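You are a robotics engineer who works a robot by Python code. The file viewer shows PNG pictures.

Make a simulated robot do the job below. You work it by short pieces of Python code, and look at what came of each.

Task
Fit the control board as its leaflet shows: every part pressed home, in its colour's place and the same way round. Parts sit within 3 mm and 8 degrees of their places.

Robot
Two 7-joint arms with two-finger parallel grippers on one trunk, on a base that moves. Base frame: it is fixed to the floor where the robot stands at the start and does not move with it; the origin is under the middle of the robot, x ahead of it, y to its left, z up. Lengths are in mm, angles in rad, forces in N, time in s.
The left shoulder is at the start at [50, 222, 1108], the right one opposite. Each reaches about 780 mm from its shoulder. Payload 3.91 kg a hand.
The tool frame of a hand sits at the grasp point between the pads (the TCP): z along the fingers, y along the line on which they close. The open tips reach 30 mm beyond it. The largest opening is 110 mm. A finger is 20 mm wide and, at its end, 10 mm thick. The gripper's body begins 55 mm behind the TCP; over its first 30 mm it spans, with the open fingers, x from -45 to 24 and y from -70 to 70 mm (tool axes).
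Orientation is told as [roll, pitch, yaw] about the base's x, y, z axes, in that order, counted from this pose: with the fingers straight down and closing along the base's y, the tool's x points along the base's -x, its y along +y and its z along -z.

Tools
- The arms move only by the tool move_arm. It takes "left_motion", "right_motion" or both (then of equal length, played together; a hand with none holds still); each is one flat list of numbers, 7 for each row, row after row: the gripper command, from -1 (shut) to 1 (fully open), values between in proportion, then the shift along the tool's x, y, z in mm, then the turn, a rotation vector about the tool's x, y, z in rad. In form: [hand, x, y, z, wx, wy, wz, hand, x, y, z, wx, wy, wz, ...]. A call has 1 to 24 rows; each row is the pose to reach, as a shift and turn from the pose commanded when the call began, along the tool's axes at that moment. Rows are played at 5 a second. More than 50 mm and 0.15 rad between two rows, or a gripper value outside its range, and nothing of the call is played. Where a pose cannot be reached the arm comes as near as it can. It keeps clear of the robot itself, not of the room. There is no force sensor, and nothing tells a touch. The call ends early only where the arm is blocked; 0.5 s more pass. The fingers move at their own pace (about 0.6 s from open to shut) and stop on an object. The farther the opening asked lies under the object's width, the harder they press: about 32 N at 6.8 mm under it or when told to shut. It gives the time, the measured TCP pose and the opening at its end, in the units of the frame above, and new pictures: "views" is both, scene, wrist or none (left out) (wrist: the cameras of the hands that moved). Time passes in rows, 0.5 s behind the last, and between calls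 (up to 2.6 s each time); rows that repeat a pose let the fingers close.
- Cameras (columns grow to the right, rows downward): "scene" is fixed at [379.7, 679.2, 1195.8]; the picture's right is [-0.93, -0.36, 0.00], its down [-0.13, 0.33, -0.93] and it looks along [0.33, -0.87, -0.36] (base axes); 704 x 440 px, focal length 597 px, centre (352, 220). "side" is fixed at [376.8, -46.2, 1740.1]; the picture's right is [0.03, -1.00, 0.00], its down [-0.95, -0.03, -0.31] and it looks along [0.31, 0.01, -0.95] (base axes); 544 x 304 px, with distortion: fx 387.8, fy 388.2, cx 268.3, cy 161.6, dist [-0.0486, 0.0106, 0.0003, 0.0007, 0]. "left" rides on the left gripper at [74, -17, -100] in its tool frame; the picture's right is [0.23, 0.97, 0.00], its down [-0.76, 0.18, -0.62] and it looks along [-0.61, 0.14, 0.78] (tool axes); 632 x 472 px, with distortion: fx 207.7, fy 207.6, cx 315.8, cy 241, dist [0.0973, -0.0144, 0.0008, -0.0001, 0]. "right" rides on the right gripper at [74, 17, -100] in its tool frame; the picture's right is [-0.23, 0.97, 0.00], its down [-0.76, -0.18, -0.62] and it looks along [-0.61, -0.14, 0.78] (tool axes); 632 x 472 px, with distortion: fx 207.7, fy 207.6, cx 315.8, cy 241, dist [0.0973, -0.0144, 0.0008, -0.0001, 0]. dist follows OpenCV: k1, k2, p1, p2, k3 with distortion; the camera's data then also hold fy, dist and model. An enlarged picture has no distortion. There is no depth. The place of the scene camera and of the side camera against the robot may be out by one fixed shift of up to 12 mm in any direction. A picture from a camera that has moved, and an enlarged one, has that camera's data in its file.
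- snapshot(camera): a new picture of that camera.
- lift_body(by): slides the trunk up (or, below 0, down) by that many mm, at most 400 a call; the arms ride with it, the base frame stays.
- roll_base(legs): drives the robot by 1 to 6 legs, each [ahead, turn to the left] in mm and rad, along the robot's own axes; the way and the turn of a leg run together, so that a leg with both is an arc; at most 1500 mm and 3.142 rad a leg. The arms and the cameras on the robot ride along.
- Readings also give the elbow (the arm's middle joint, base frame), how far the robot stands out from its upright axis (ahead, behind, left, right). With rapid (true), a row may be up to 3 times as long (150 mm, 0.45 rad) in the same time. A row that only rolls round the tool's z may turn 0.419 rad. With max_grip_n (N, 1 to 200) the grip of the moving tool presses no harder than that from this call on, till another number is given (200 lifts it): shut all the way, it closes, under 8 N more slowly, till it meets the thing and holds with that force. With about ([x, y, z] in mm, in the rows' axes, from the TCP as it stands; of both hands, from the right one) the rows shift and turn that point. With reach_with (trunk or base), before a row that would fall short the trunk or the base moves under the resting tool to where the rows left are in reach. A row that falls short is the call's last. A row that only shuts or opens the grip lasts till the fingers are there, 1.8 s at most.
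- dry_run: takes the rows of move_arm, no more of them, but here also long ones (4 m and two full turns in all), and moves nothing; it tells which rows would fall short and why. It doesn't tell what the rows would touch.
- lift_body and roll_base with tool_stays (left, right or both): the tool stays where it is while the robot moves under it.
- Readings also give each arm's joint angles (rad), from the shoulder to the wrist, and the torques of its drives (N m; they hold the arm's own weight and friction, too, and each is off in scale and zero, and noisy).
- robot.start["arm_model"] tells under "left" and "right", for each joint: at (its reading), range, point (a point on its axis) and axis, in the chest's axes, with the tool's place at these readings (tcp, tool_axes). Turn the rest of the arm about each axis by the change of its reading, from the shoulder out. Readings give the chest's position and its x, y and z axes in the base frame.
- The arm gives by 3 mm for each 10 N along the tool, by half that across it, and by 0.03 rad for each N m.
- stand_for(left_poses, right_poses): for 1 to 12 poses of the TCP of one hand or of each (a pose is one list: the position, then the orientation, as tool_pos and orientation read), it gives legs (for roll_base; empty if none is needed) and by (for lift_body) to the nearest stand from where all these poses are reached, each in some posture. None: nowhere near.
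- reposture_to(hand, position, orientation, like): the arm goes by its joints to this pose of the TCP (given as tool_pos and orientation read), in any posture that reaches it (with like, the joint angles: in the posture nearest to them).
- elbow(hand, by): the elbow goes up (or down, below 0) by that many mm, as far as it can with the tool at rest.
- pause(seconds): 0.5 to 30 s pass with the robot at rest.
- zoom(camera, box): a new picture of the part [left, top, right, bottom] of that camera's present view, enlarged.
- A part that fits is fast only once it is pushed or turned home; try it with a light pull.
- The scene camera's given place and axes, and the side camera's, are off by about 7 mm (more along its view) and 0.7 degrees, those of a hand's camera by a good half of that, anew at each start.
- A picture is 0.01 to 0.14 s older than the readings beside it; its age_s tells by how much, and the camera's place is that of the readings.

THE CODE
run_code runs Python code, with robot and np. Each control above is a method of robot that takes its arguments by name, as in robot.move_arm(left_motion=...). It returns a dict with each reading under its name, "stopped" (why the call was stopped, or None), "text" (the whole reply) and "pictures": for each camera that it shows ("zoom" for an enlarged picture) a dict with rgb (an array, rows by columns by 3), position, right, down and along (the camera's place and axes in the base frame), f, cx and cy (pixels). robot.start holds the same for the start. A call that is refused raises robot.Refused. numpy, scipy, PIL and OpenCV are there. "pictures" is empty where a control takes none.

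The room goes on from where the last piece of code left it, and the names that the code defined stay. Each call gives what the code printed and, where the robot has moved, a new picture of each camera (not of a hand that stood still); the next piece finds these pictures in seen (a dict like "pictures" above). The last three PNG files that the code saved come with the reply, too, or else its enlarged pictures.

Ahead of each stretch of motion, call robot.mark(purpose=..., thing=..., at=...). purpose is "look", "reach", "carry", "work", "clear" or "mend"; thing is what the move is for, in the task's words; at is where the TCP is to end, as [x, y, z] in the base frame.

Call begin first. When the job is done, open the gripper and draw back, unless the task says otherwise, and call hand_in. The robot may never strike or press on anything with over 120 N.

Request:
begin()

```text
The code runs in /workdir/runs/start0.
time_s: 0.0
left_tool_pos: [355.0, 192.0, 1090.1]
left_orientation: [0.0, -0.001, 0.002]
left_width: 109.8
left_joint angles: [1.792, 0.859, -1.215, 1.997, 1.944, -1.974, 1.243]
left_joint torques: [8.43, -1.14, 4.66, -1.04, -0.03, -0.14, 0.07]
left_elbow: [250.0, 435.9, 1161.8]
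right_tool_pos: [327.5, -92.0, 1025.6]
right_orientation: [-0.001, 0.001, 0.0]
right_width: 110.0
right_joint angles: [1.477, 0.515, -1.068, 2.103, -1.403, 2.004, -1.538]
right_joint torques: [11.38, 0.28, 4.97, -0.55, 0.1, 0.03, 0.02]
right_elbow: [316.3, -352.5, 1093.6]
trunk travel left (down, up): [-350.0, 132.0]
robot x, y, heading: [3.0, -2.2, -0.002]
stands out: [399.0, 293.0, 502.0, 421.0]
chest position: [0.2, 0.3, 1107.8]
chest axes: [[1.0, 0.0, 0.0], [0.0, 1.0, 0.0], [0.0, 0.0, 1.0]]
at 0 s; pictures: scene, right, left, side
```

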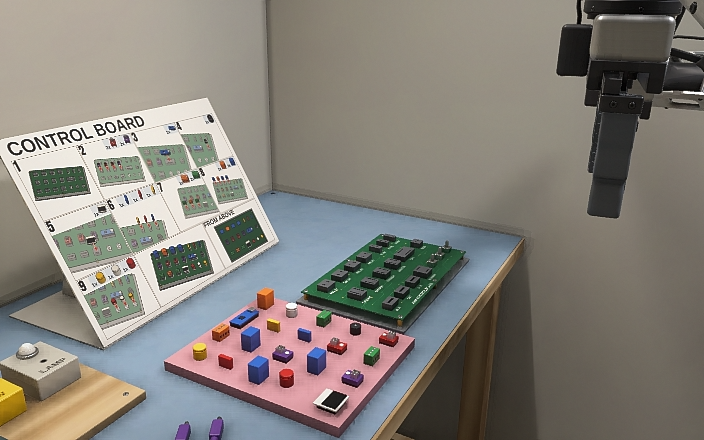

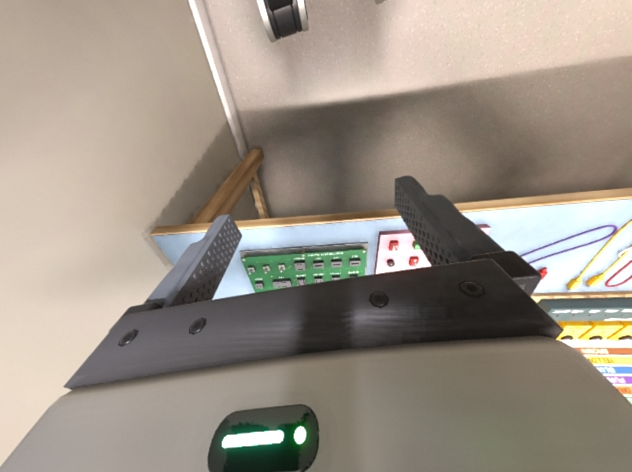

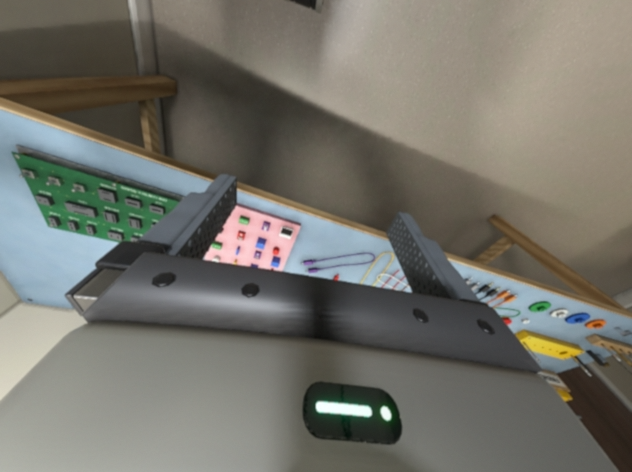

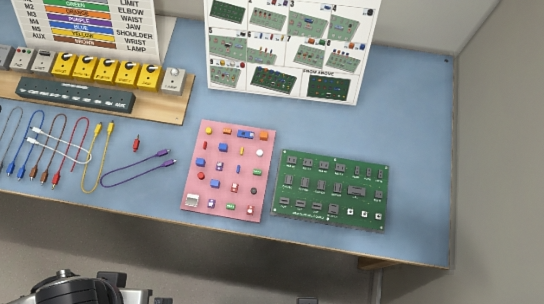

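```python
from PIL import Image
import os
print(os.getcwd())
print(robot.start.keys())
for k,v in robot.start['pictures'].items():
    print(k,{a:(b if a!='rgb' else b.shape) for a,b in v.items()})
print(robot.start['arm_model'])
def z(cam,box,name):
    r=robot.zoom(camera=cam,box=box)
    p=r['pictures']['zoom']
    Image.fromarray(p['rgb']).save(name+'.png')
    print(name,p['rgb'].shape,{a:b for a,b in p.items() if a!='rgb'})
    return p
z1=z('scene',[0,90,290,350],'leaf')
z2=z('scene',[150,270,430,440],'parts')
z3=z('scene',[290,220,480,340],'board')
```

```text
/workdir/runs/start0
dict_keys(['stopped', 'text', 'time_s', 'left_tool_pos', 'left_orientation', 'left_width', 'left_joint angles', 'left_joint torques', 'left_elbow', 'right_tool_pos', 'right_orientation', 'right_width', 'right_joint angles', 'right_joint torques', 'right_elbow', 'trunk travel left (down, up)', 'robot x, y, heading', 'stands out', 'chest position', 'chest axes', 'pictures', 'arm_model'])
scene {'position': array([ 379.7,  679.2, 1195.8]), 'right': array([-0.9336, -0.3584,  0.    ]), 'down': array([-0.1282,  0.3338, -0.9339]), 'along': array([ 0.3347, -0.8718, -0.3576]), 'f': 597.4, 'cx': 352.0, 'cy': 220.0, 'age_s': 0.102, 'rgb': (440, 704, 3)}
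right {'position': array([ 254.6,  -76.3, 1126.8]), 'right': array([ 2.278e-01,  9.737e-01, -4.000e-04]), 'down': array([ 0.762 , -0.178 ,  0.6227]), 'along': array([ 0.6062, -0.1421, -0.7825]), 'f': 207.7, 'cx': 315.8, 'cy': 241.0, 'fy': 207.6, 'dist': array([ 0.0973, -0.0144,  0.0008, -0.0001,  0.    ]), 'model': 'radial', 'age_s': 0.1, 'rgb': (472, 632, 3)}
left {'position': array([ 280.6,  176.1, 1189.1]), 'right': array([-2.296e-01,  9.733e-01, -3.000e-04]), 'down': array([0.7606, 0.1796, 0.6238]), 'along': array([ 0.6072,  0.1429, -0.7816]), 'f': 207.7, 'cx': 315.8, 'cy': 241.0, 'fy': 207.6, 'dist': array([ 0.0973, -0.0144,  0.0008, -0.0001,  0.    ]), 'model': 'radial', 'age_s': 0.12, 'rgb': (472, 632, 3)}
side {'position': array([ 376.8,  -46.2, 1740.1]), 'right': array([ 0.0297, -0.9996,  0.    ]), 'down': array([-0.9502, -0.0283, -0.3105]), 'along': array([ 0.3103,  0.0092, -0.9506]), 'f': 387.8, 'cx': 268.3, 'cy': 161.6, 'fy': 388.2, 'dist': array([-0.0486,  0.0106,  0.0003,  0.0007,  0.    ]), 'model': 'radial', 'age_s': 0.101, 'rgb': (304, 544, 3)}
{'left': {'at': [1.79228, 0.85853, -1.21492, 1.99631, 1.9443, -1.97362, 1.24285], 'range': [[-1.15192, 2.96706], [-0.40143, 2.56563], [-2.56563, 2.56563], [0.03491, 2.51327], [-2.86234, 2.86234], [-2.00713, 2.00713], [-3.00197, 3.00197]], 'point': [[50.0, 157.8, 0.0], [50.0, 222.2, 0.0], [106.9, 289.8, 12.8], [252.1, 435.2, 52.6], [296.2, 363.7, 95.5], [354.4, 193.3, 172.3], [354.4, 193.3, 117.3]], 'axis': [[0.0, -1.0, 0.0], [-0.2197, 0.0, 0.9756], [-0.6376, -0.7569, -0.1436], [0.4632, -0.2278, -0.8565], [-0.2975, 0.8704, -0.3923], [-0.9463, -0.3234, 0.0002], [0.0001, 0.0004, 1.0]], 'slides': [False, False, False, False, False, False, False], 'tcp': [354.4, 193.2, -17.7], 'tool_axes': [[-1.0, -0.0013, 0.0001], [-0.0013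, 1.0, -0.0004], [-0.0001, -0.0004, -1.0]]}, 'right': {'at': [1.47602, 0.51452, -1.06814, 2.1026, -1.4029, 2.00399, -1.53729], 'range': [[-1.15192, 2.96706], [-0.40143, 2.56563], [-2.56563, 2.56563], [0.03491, 2.51327], [-2.86234, 2.86234], [-2.00713, 2.00713], [-3.00197, 3.00197]], 'point': [[50.0, -157.8, 0.0], [50.0, -222.2, 0.0], [127.4, -266.2, -7.4], [317.4, -353.4, -15.7], [334.4, -270.6, 26.0], [328.4, -92.9, 108.2], [328.4, -92.9, 53.2]], 'axis': [[0.0, -1.0, 0.0], [-0.0946, 0.0, -0.9955], [0.8666, -0.4921, -0.0824], [-0.1531, -0.4194, 0.8948], [-0.0303, 0.907, 0.42], [-0.9994, -0.0334, 0.0001], [-0.0001, 0.0002, -1.0]], 'slides': [False, False, False, False, False, False, False], 'tcp': [328.4, -92.9, -81.8], 'tool_axes': [[-1.0, 0.0001, 0.0001], [0.0001, 1.0, 0.0002], [-0.0001, 0.0002, -1.0]]}}
leaf (440, 704, 3) {'position': array([ 379.7,  679.2, 1195.8]), 'right': array([-0.9336, -0.3584,  0.    ]), 'down': array([-0.1282,  0.3338, -0.9339]), 'along': array([ 0.3347, -0.8718, -0.3576]), 'f': 1011.0, 'cx': 595.7, 'cy': 220.0, 'age_s': 0.102}
parts (440, 704, 3) {'position': array([ 379.7,  679.2, 1195.8]), 'right': array([-0.9336, -0.3584,  0.    ]), 'down': array([-0.1282,  0.3338, -0.9339]), 'along': array([ 0.3347, -0.8718, -0.3576]), 'f': 1502.1, 'cx': 507.9, 'cy': -113.1, 'age_s': 0.102}
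board (440, 704, 3) {'position': array([ 379.7,  679.2, 1195.8]), 'right': array([-0.9336, -0.3584,  0.    ]), 'down': array([-0.1282,  0.3338, -0.9339]), 'along': array([ 0.3347, -0.8718, -0.3576]), 'f': 2190.6, 'cx': 231.0, 'cy': 0.0, 'age_s': 0.102}
at 0 s; pictures: leaf.png, parts.png, board.png
```

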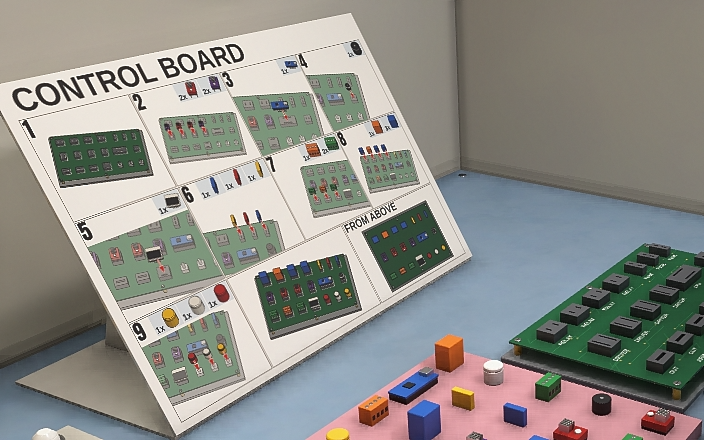

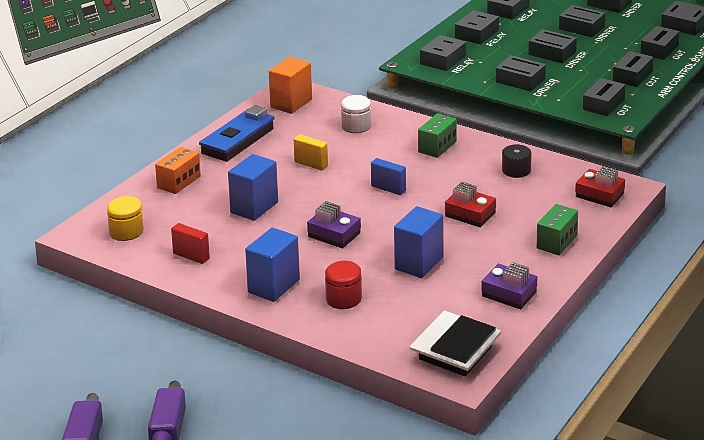

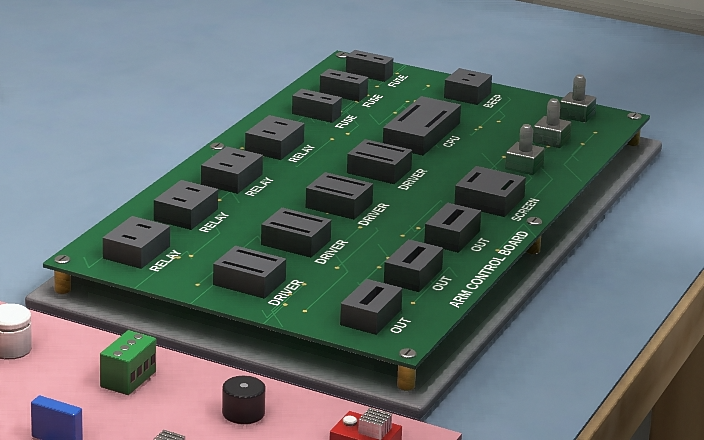

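```python
s1=z('side',[200,0,380,110],'leafS')
s2=z('side',[170,115,290,228],'partsS')
s3=z('side',[265,140,400,240],'boardS')
```

```text
leafS (307, 544, 3) {'position': array([ 376.8,  -46.2, 1740.1]), 'right': array([ 0.0297, -0.9996,  0.    ]), 'down': array([-0.9502, -0.0283, -0.3105]), 'along': array([ 0.3103,  0.0092, -0.9506]), 'f': 1066.0, 'cx': 211.6, 'cy': 449.0, 'age_s': 0.101}
partsS (307, 544, 3) {'position': array([ 376.8,  -46.2, 1740.1]), 'right': array([ 0.0297, -0.9996,  0.    ]), 'down': array([-0.9502, -0.0283, -0.3105]), 'along': array([ 0.3103,  0.0092, -0.9506]), 'f': 1050.6, 'cx': 376.4, 'cy': 126.6, 'age_s': 0.101}
boardS (307, 544, 3) {'position': array([ 376.8,  -46.2, 1740.1]), 'right': array([ 0.0297, -0.9996,  0.    ]), 'down': array([-0.9502, -0.0283, -0.3105]), 'along': array([ 0.3103,  0.0092, -0.9506]), 'f': 1184.7, 'cx': 74.5, 'cy': 66.1, 'age_s': 0.101}
at 0 s; pictures: leafS.png, partsS.png, boardS.png
```

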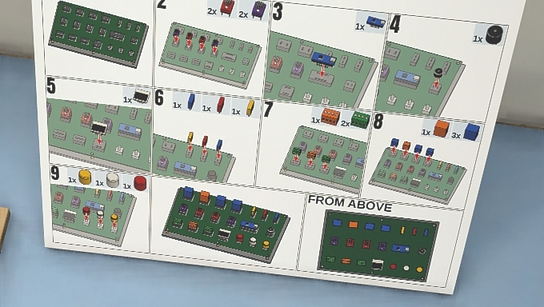

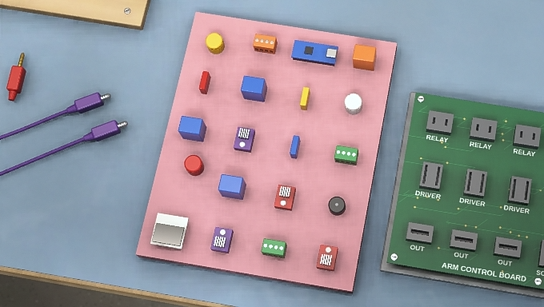

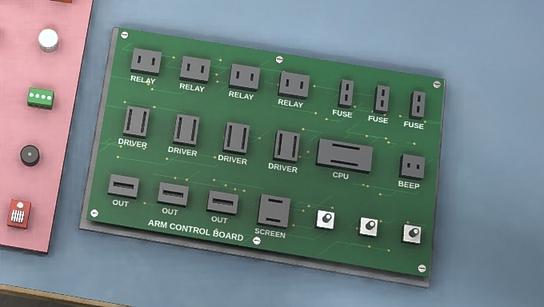

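```python
def zz(cam,cx,cy,name=None,k=6,up=2):
    W,H=(704,440) if cam=='scene' else ((544,304) if cam=='side' else (632,472))
    w,h=W/k,H/k
    l=min(max(cx-w/2,0),W-w); t=min(max(cy-h/2,0),H-h)
    r=robot.zoom(camera=cam,box=[l,t,l+w,t+h])
    p=r['pictures']['zoom']
    if name:
        im=Image.fromarray(p['rgb']); im=im.resize((im.width*up,im.height*up),Image.LANCZOS); im.save(name+'.png')
    return p
a=zz('side',326,85,'a'); b=zz('side',272,78,'b'); c=zz('side',275,20,'c')
```

```text
at 0 s; pictures: a.png, b.png, c.png
```

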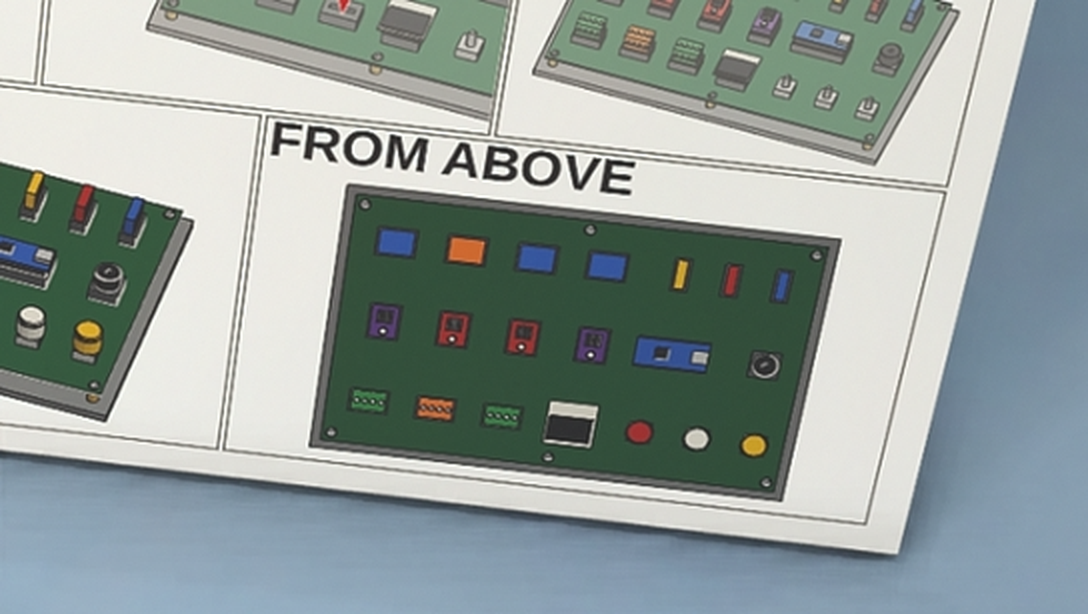

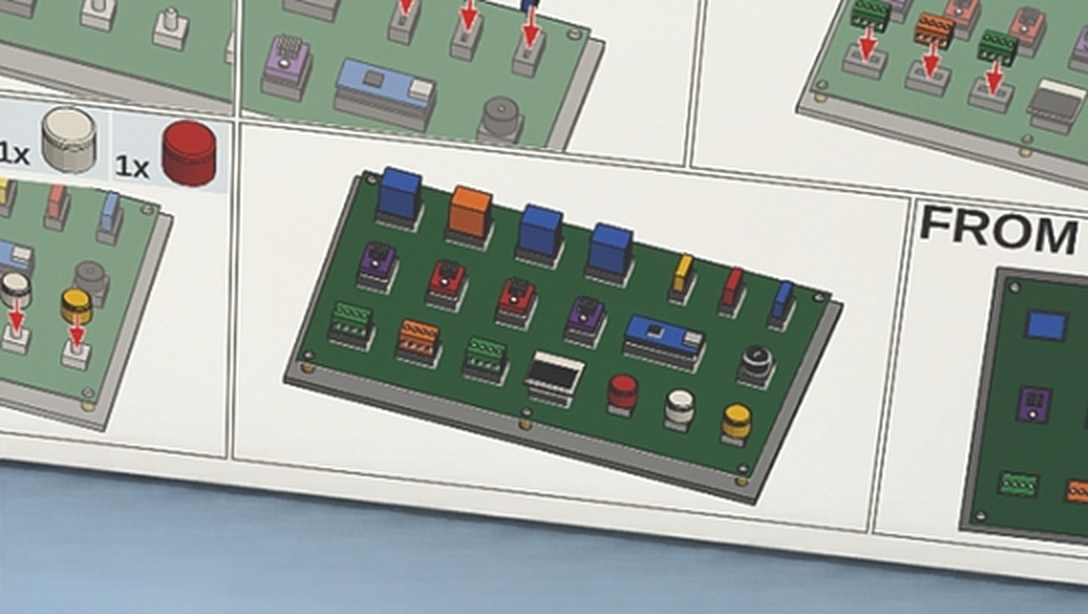

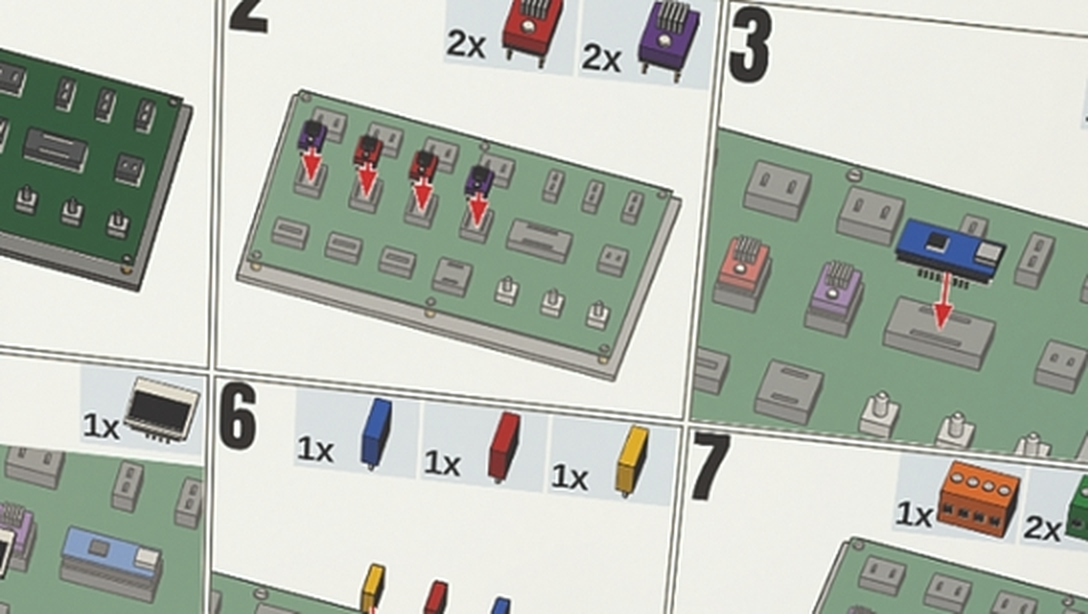

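```python
a=zz('side',335,25,'a'); b=zz('side',325,55,'b'); c=zz('side',245,58,'c')
```

```text
at 0 s; pictures: a.png, b.png, c.png
```

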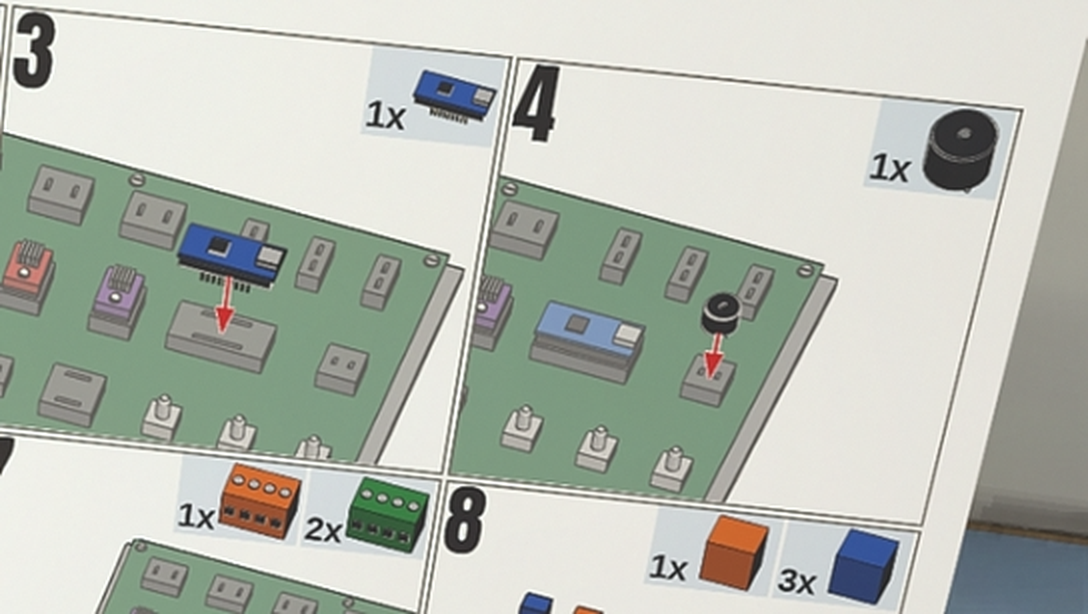

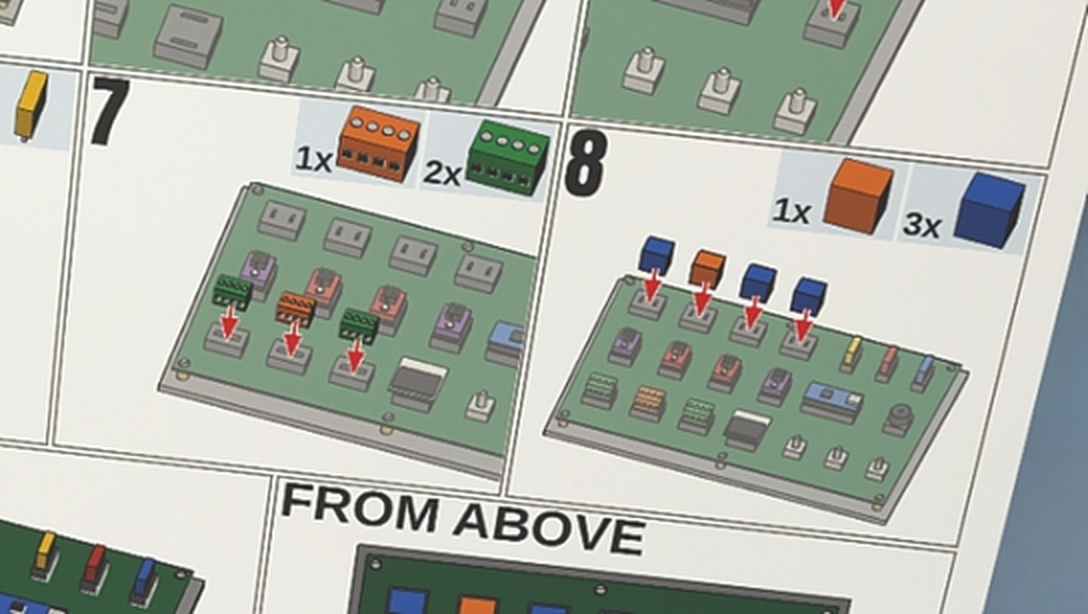

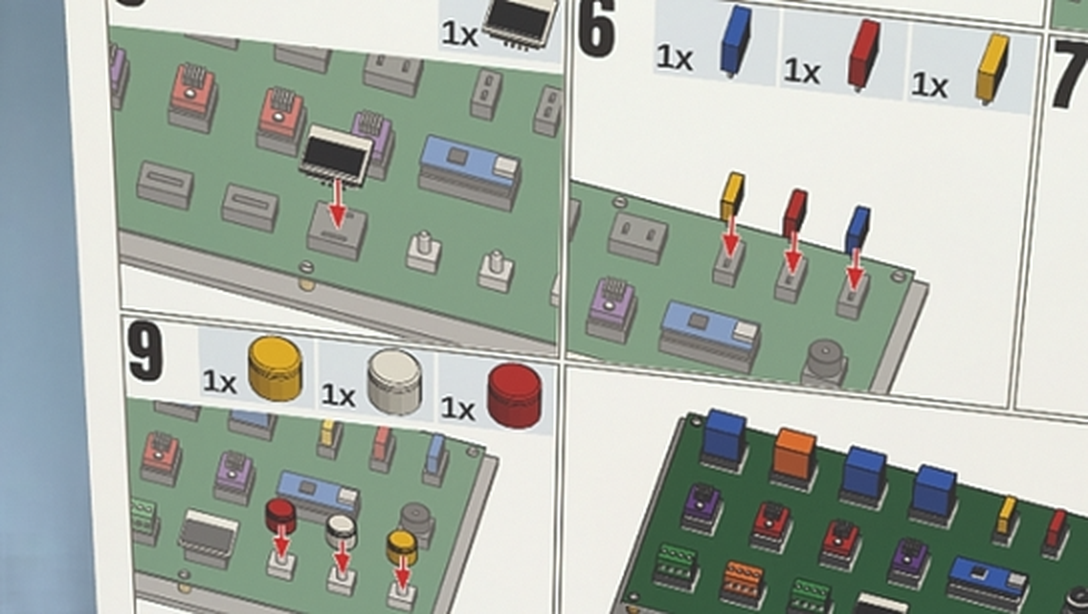

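```python
P1=zz('side',237,143,'a'); P2=zz('side',232,175,'b'); P3=zz('side',226,203,'c')
```

```text
at 0 s; pictures: a.png, b.png, c.png
```

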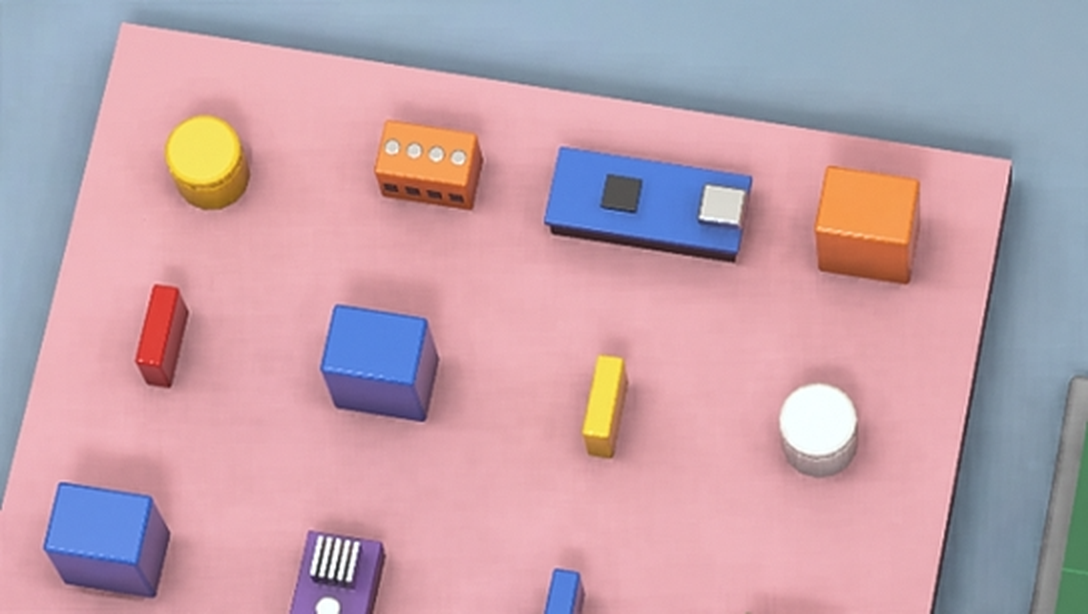

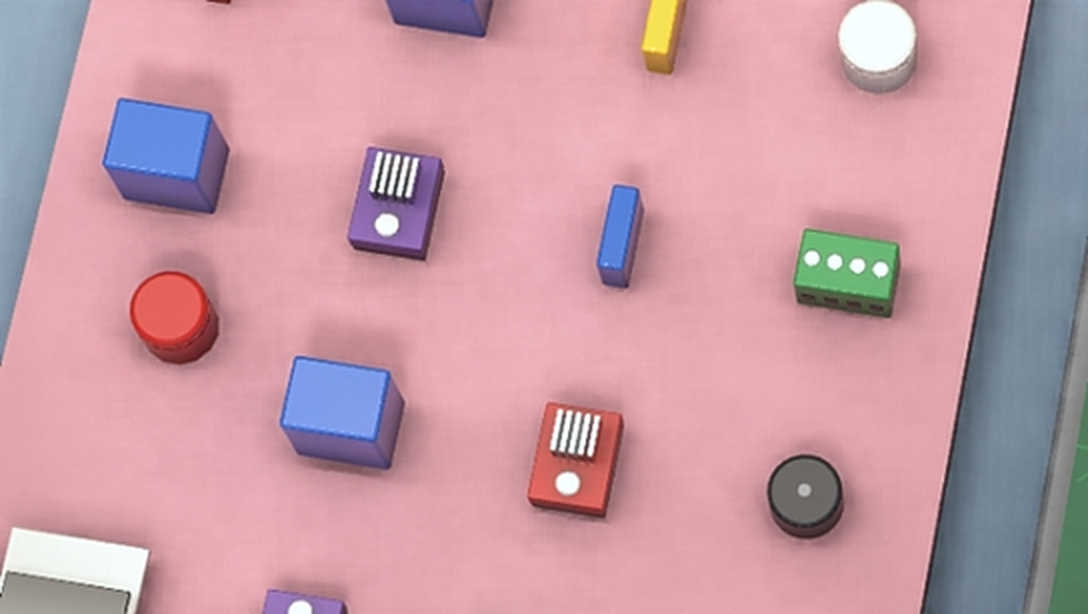

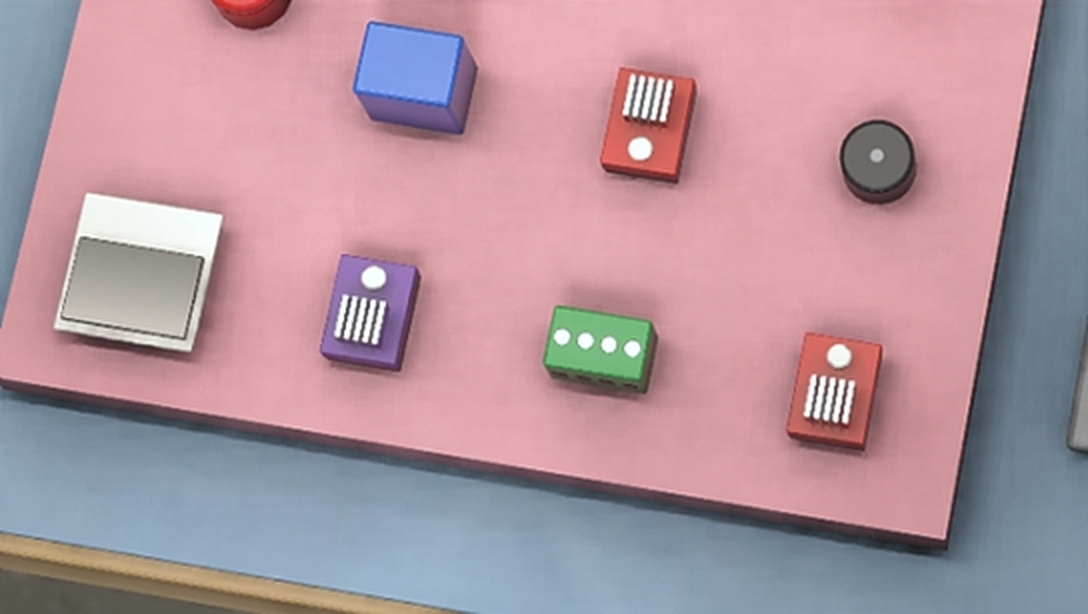

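```python
Q1=zz('scene',245,320,'a'); Q2=zz('scene',345,340,'b'); Q3=zz('scene',315,385,'c')
```

```text
at 0 s; pictures: a.png, b.png, c.png
```

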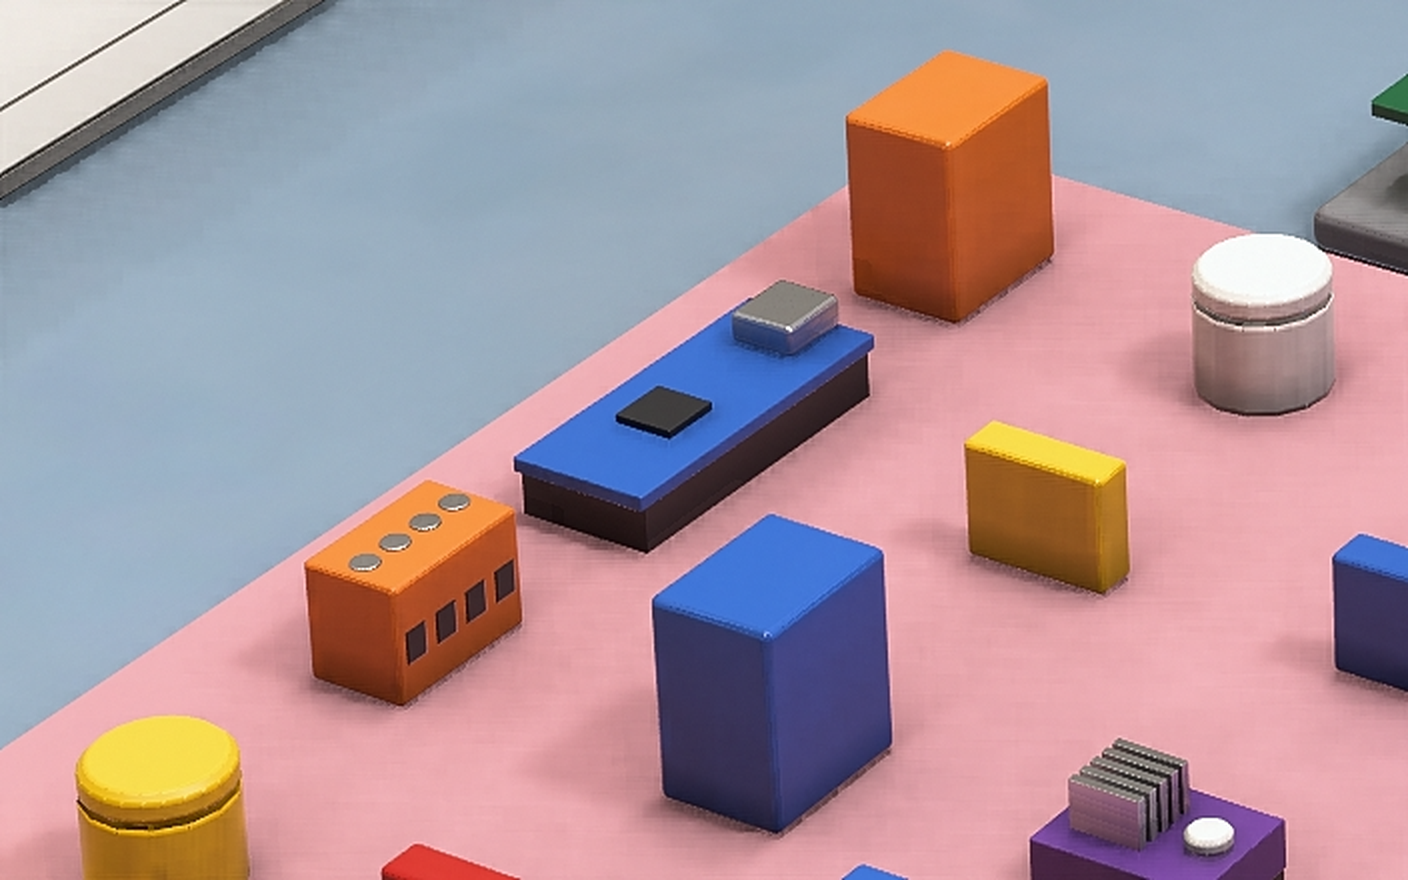

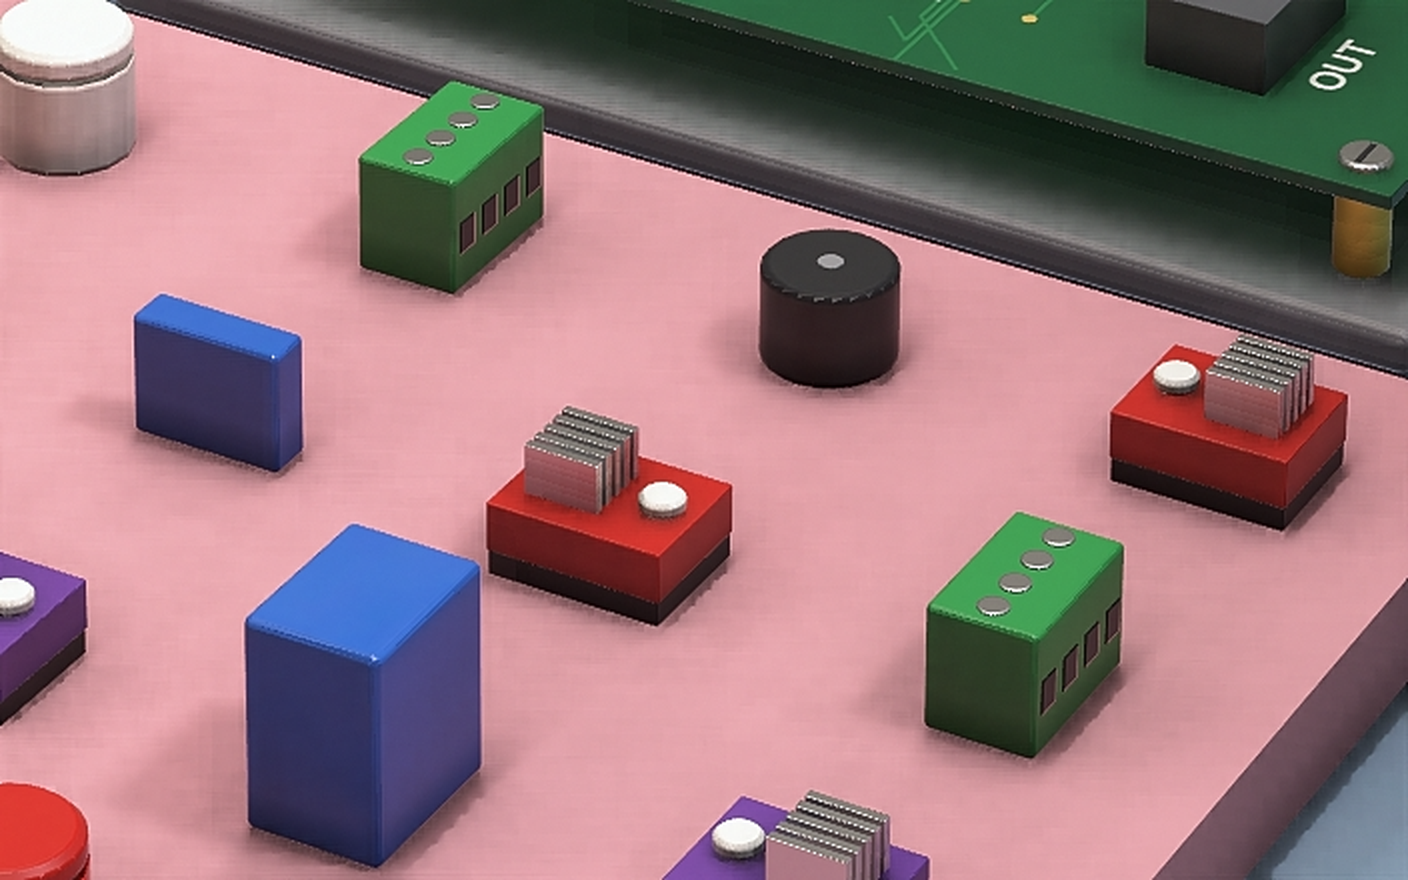

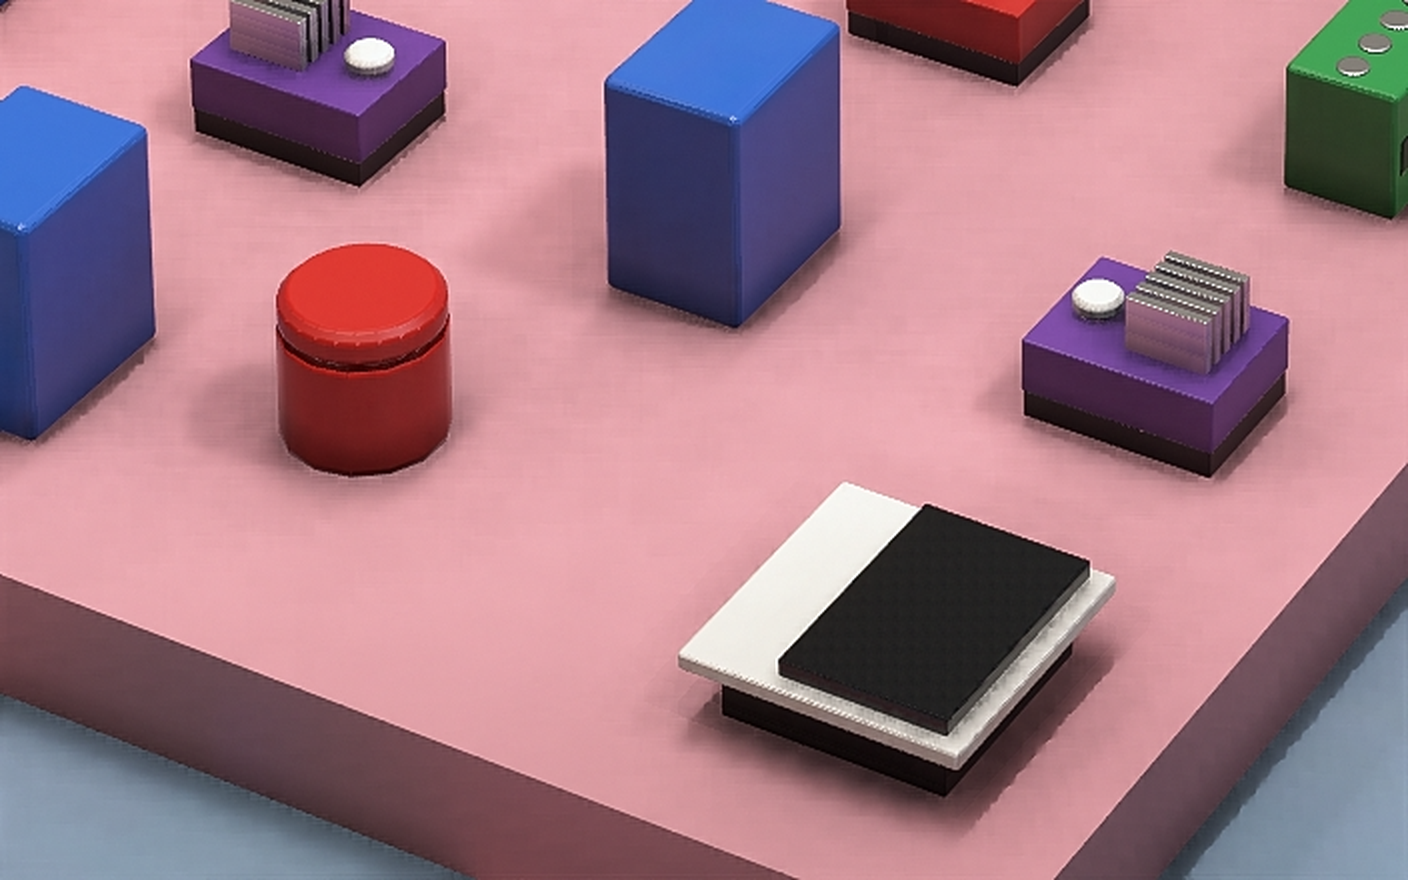

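```python
B1=zz('side',312,172,'a'); B2=zz('side',355,180,'b'); B3=zz('side',310,200,'c'); B4=zz('side',352,210)
for p in (P1,P2,P3,B1,B2,B3,B4,Q1,Q2,Q3): print(p['f'],p['cx'],p['cy'],p['rgb'].shape)
```

```text
2322.3 460.2 265.2 (307, 544, 3)
2322.3 489.9 72.9 (307, 544, 3)
2317.8 525.7 -94.4 (307, 544, 3)
2324.6 9.3 91.1 (307, 544, 3)
2309.0 -246.5 43.5 (307, 544, 3)
2320.1 21.7 -76.7 (307, 544, 3)
2309.0 -229.0 -135.8 (307, 544, 3)
3581.3 993.4 -379.5 (440, 704, 3)
3581.3 394.0 -499.3 (440, 704, 3)
3581.3 573.8 -769.1 (440, 704, 3)
at 0 s; pictures: a.png, b.png, c.png
```

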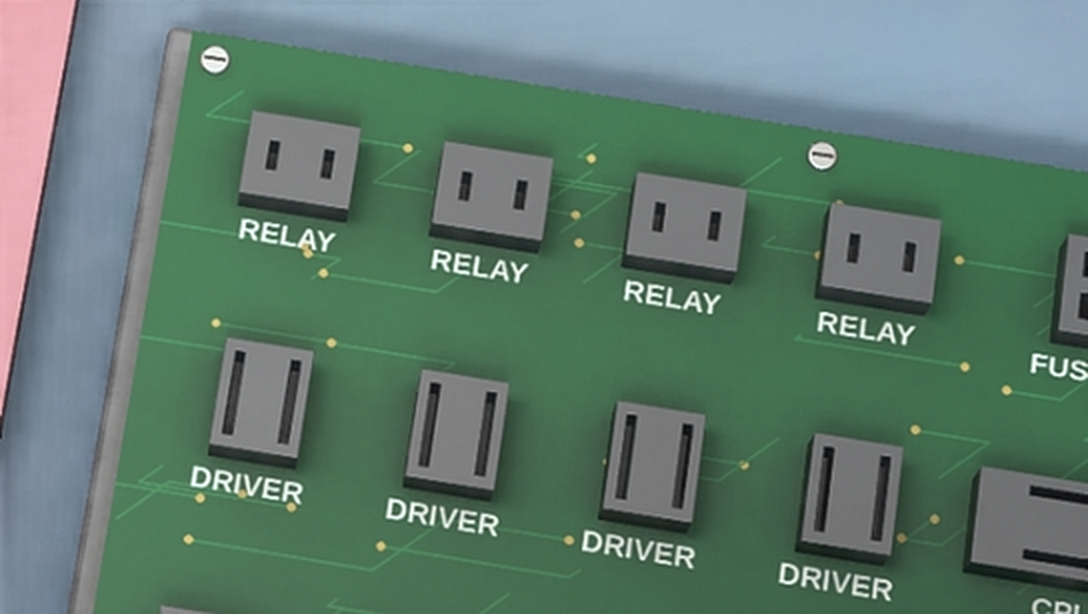

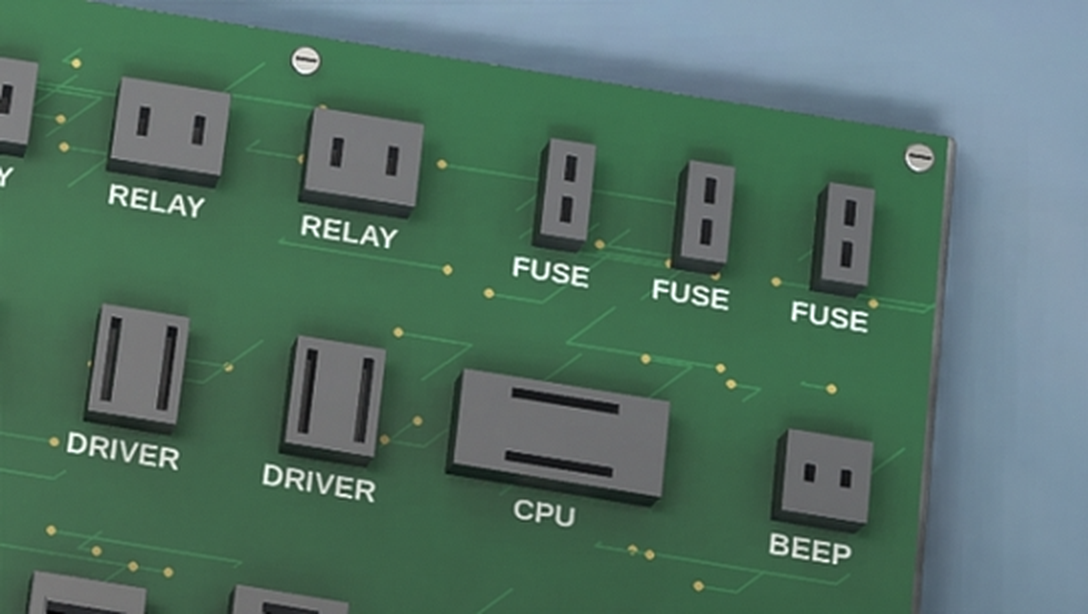

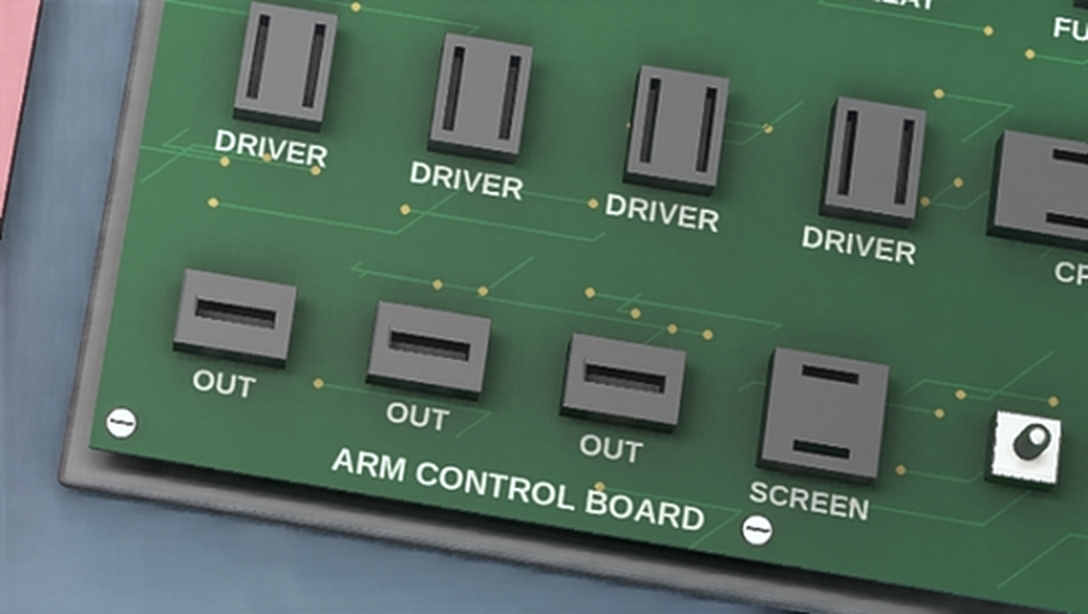

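```python
C1=zz('scene',358,282,'a'); C2=zz('scene',412,262,'b'); C3=zz('scene',400,298,'c')
```

```text
at 0 s; pictures: a.png, b.png, c.png
```

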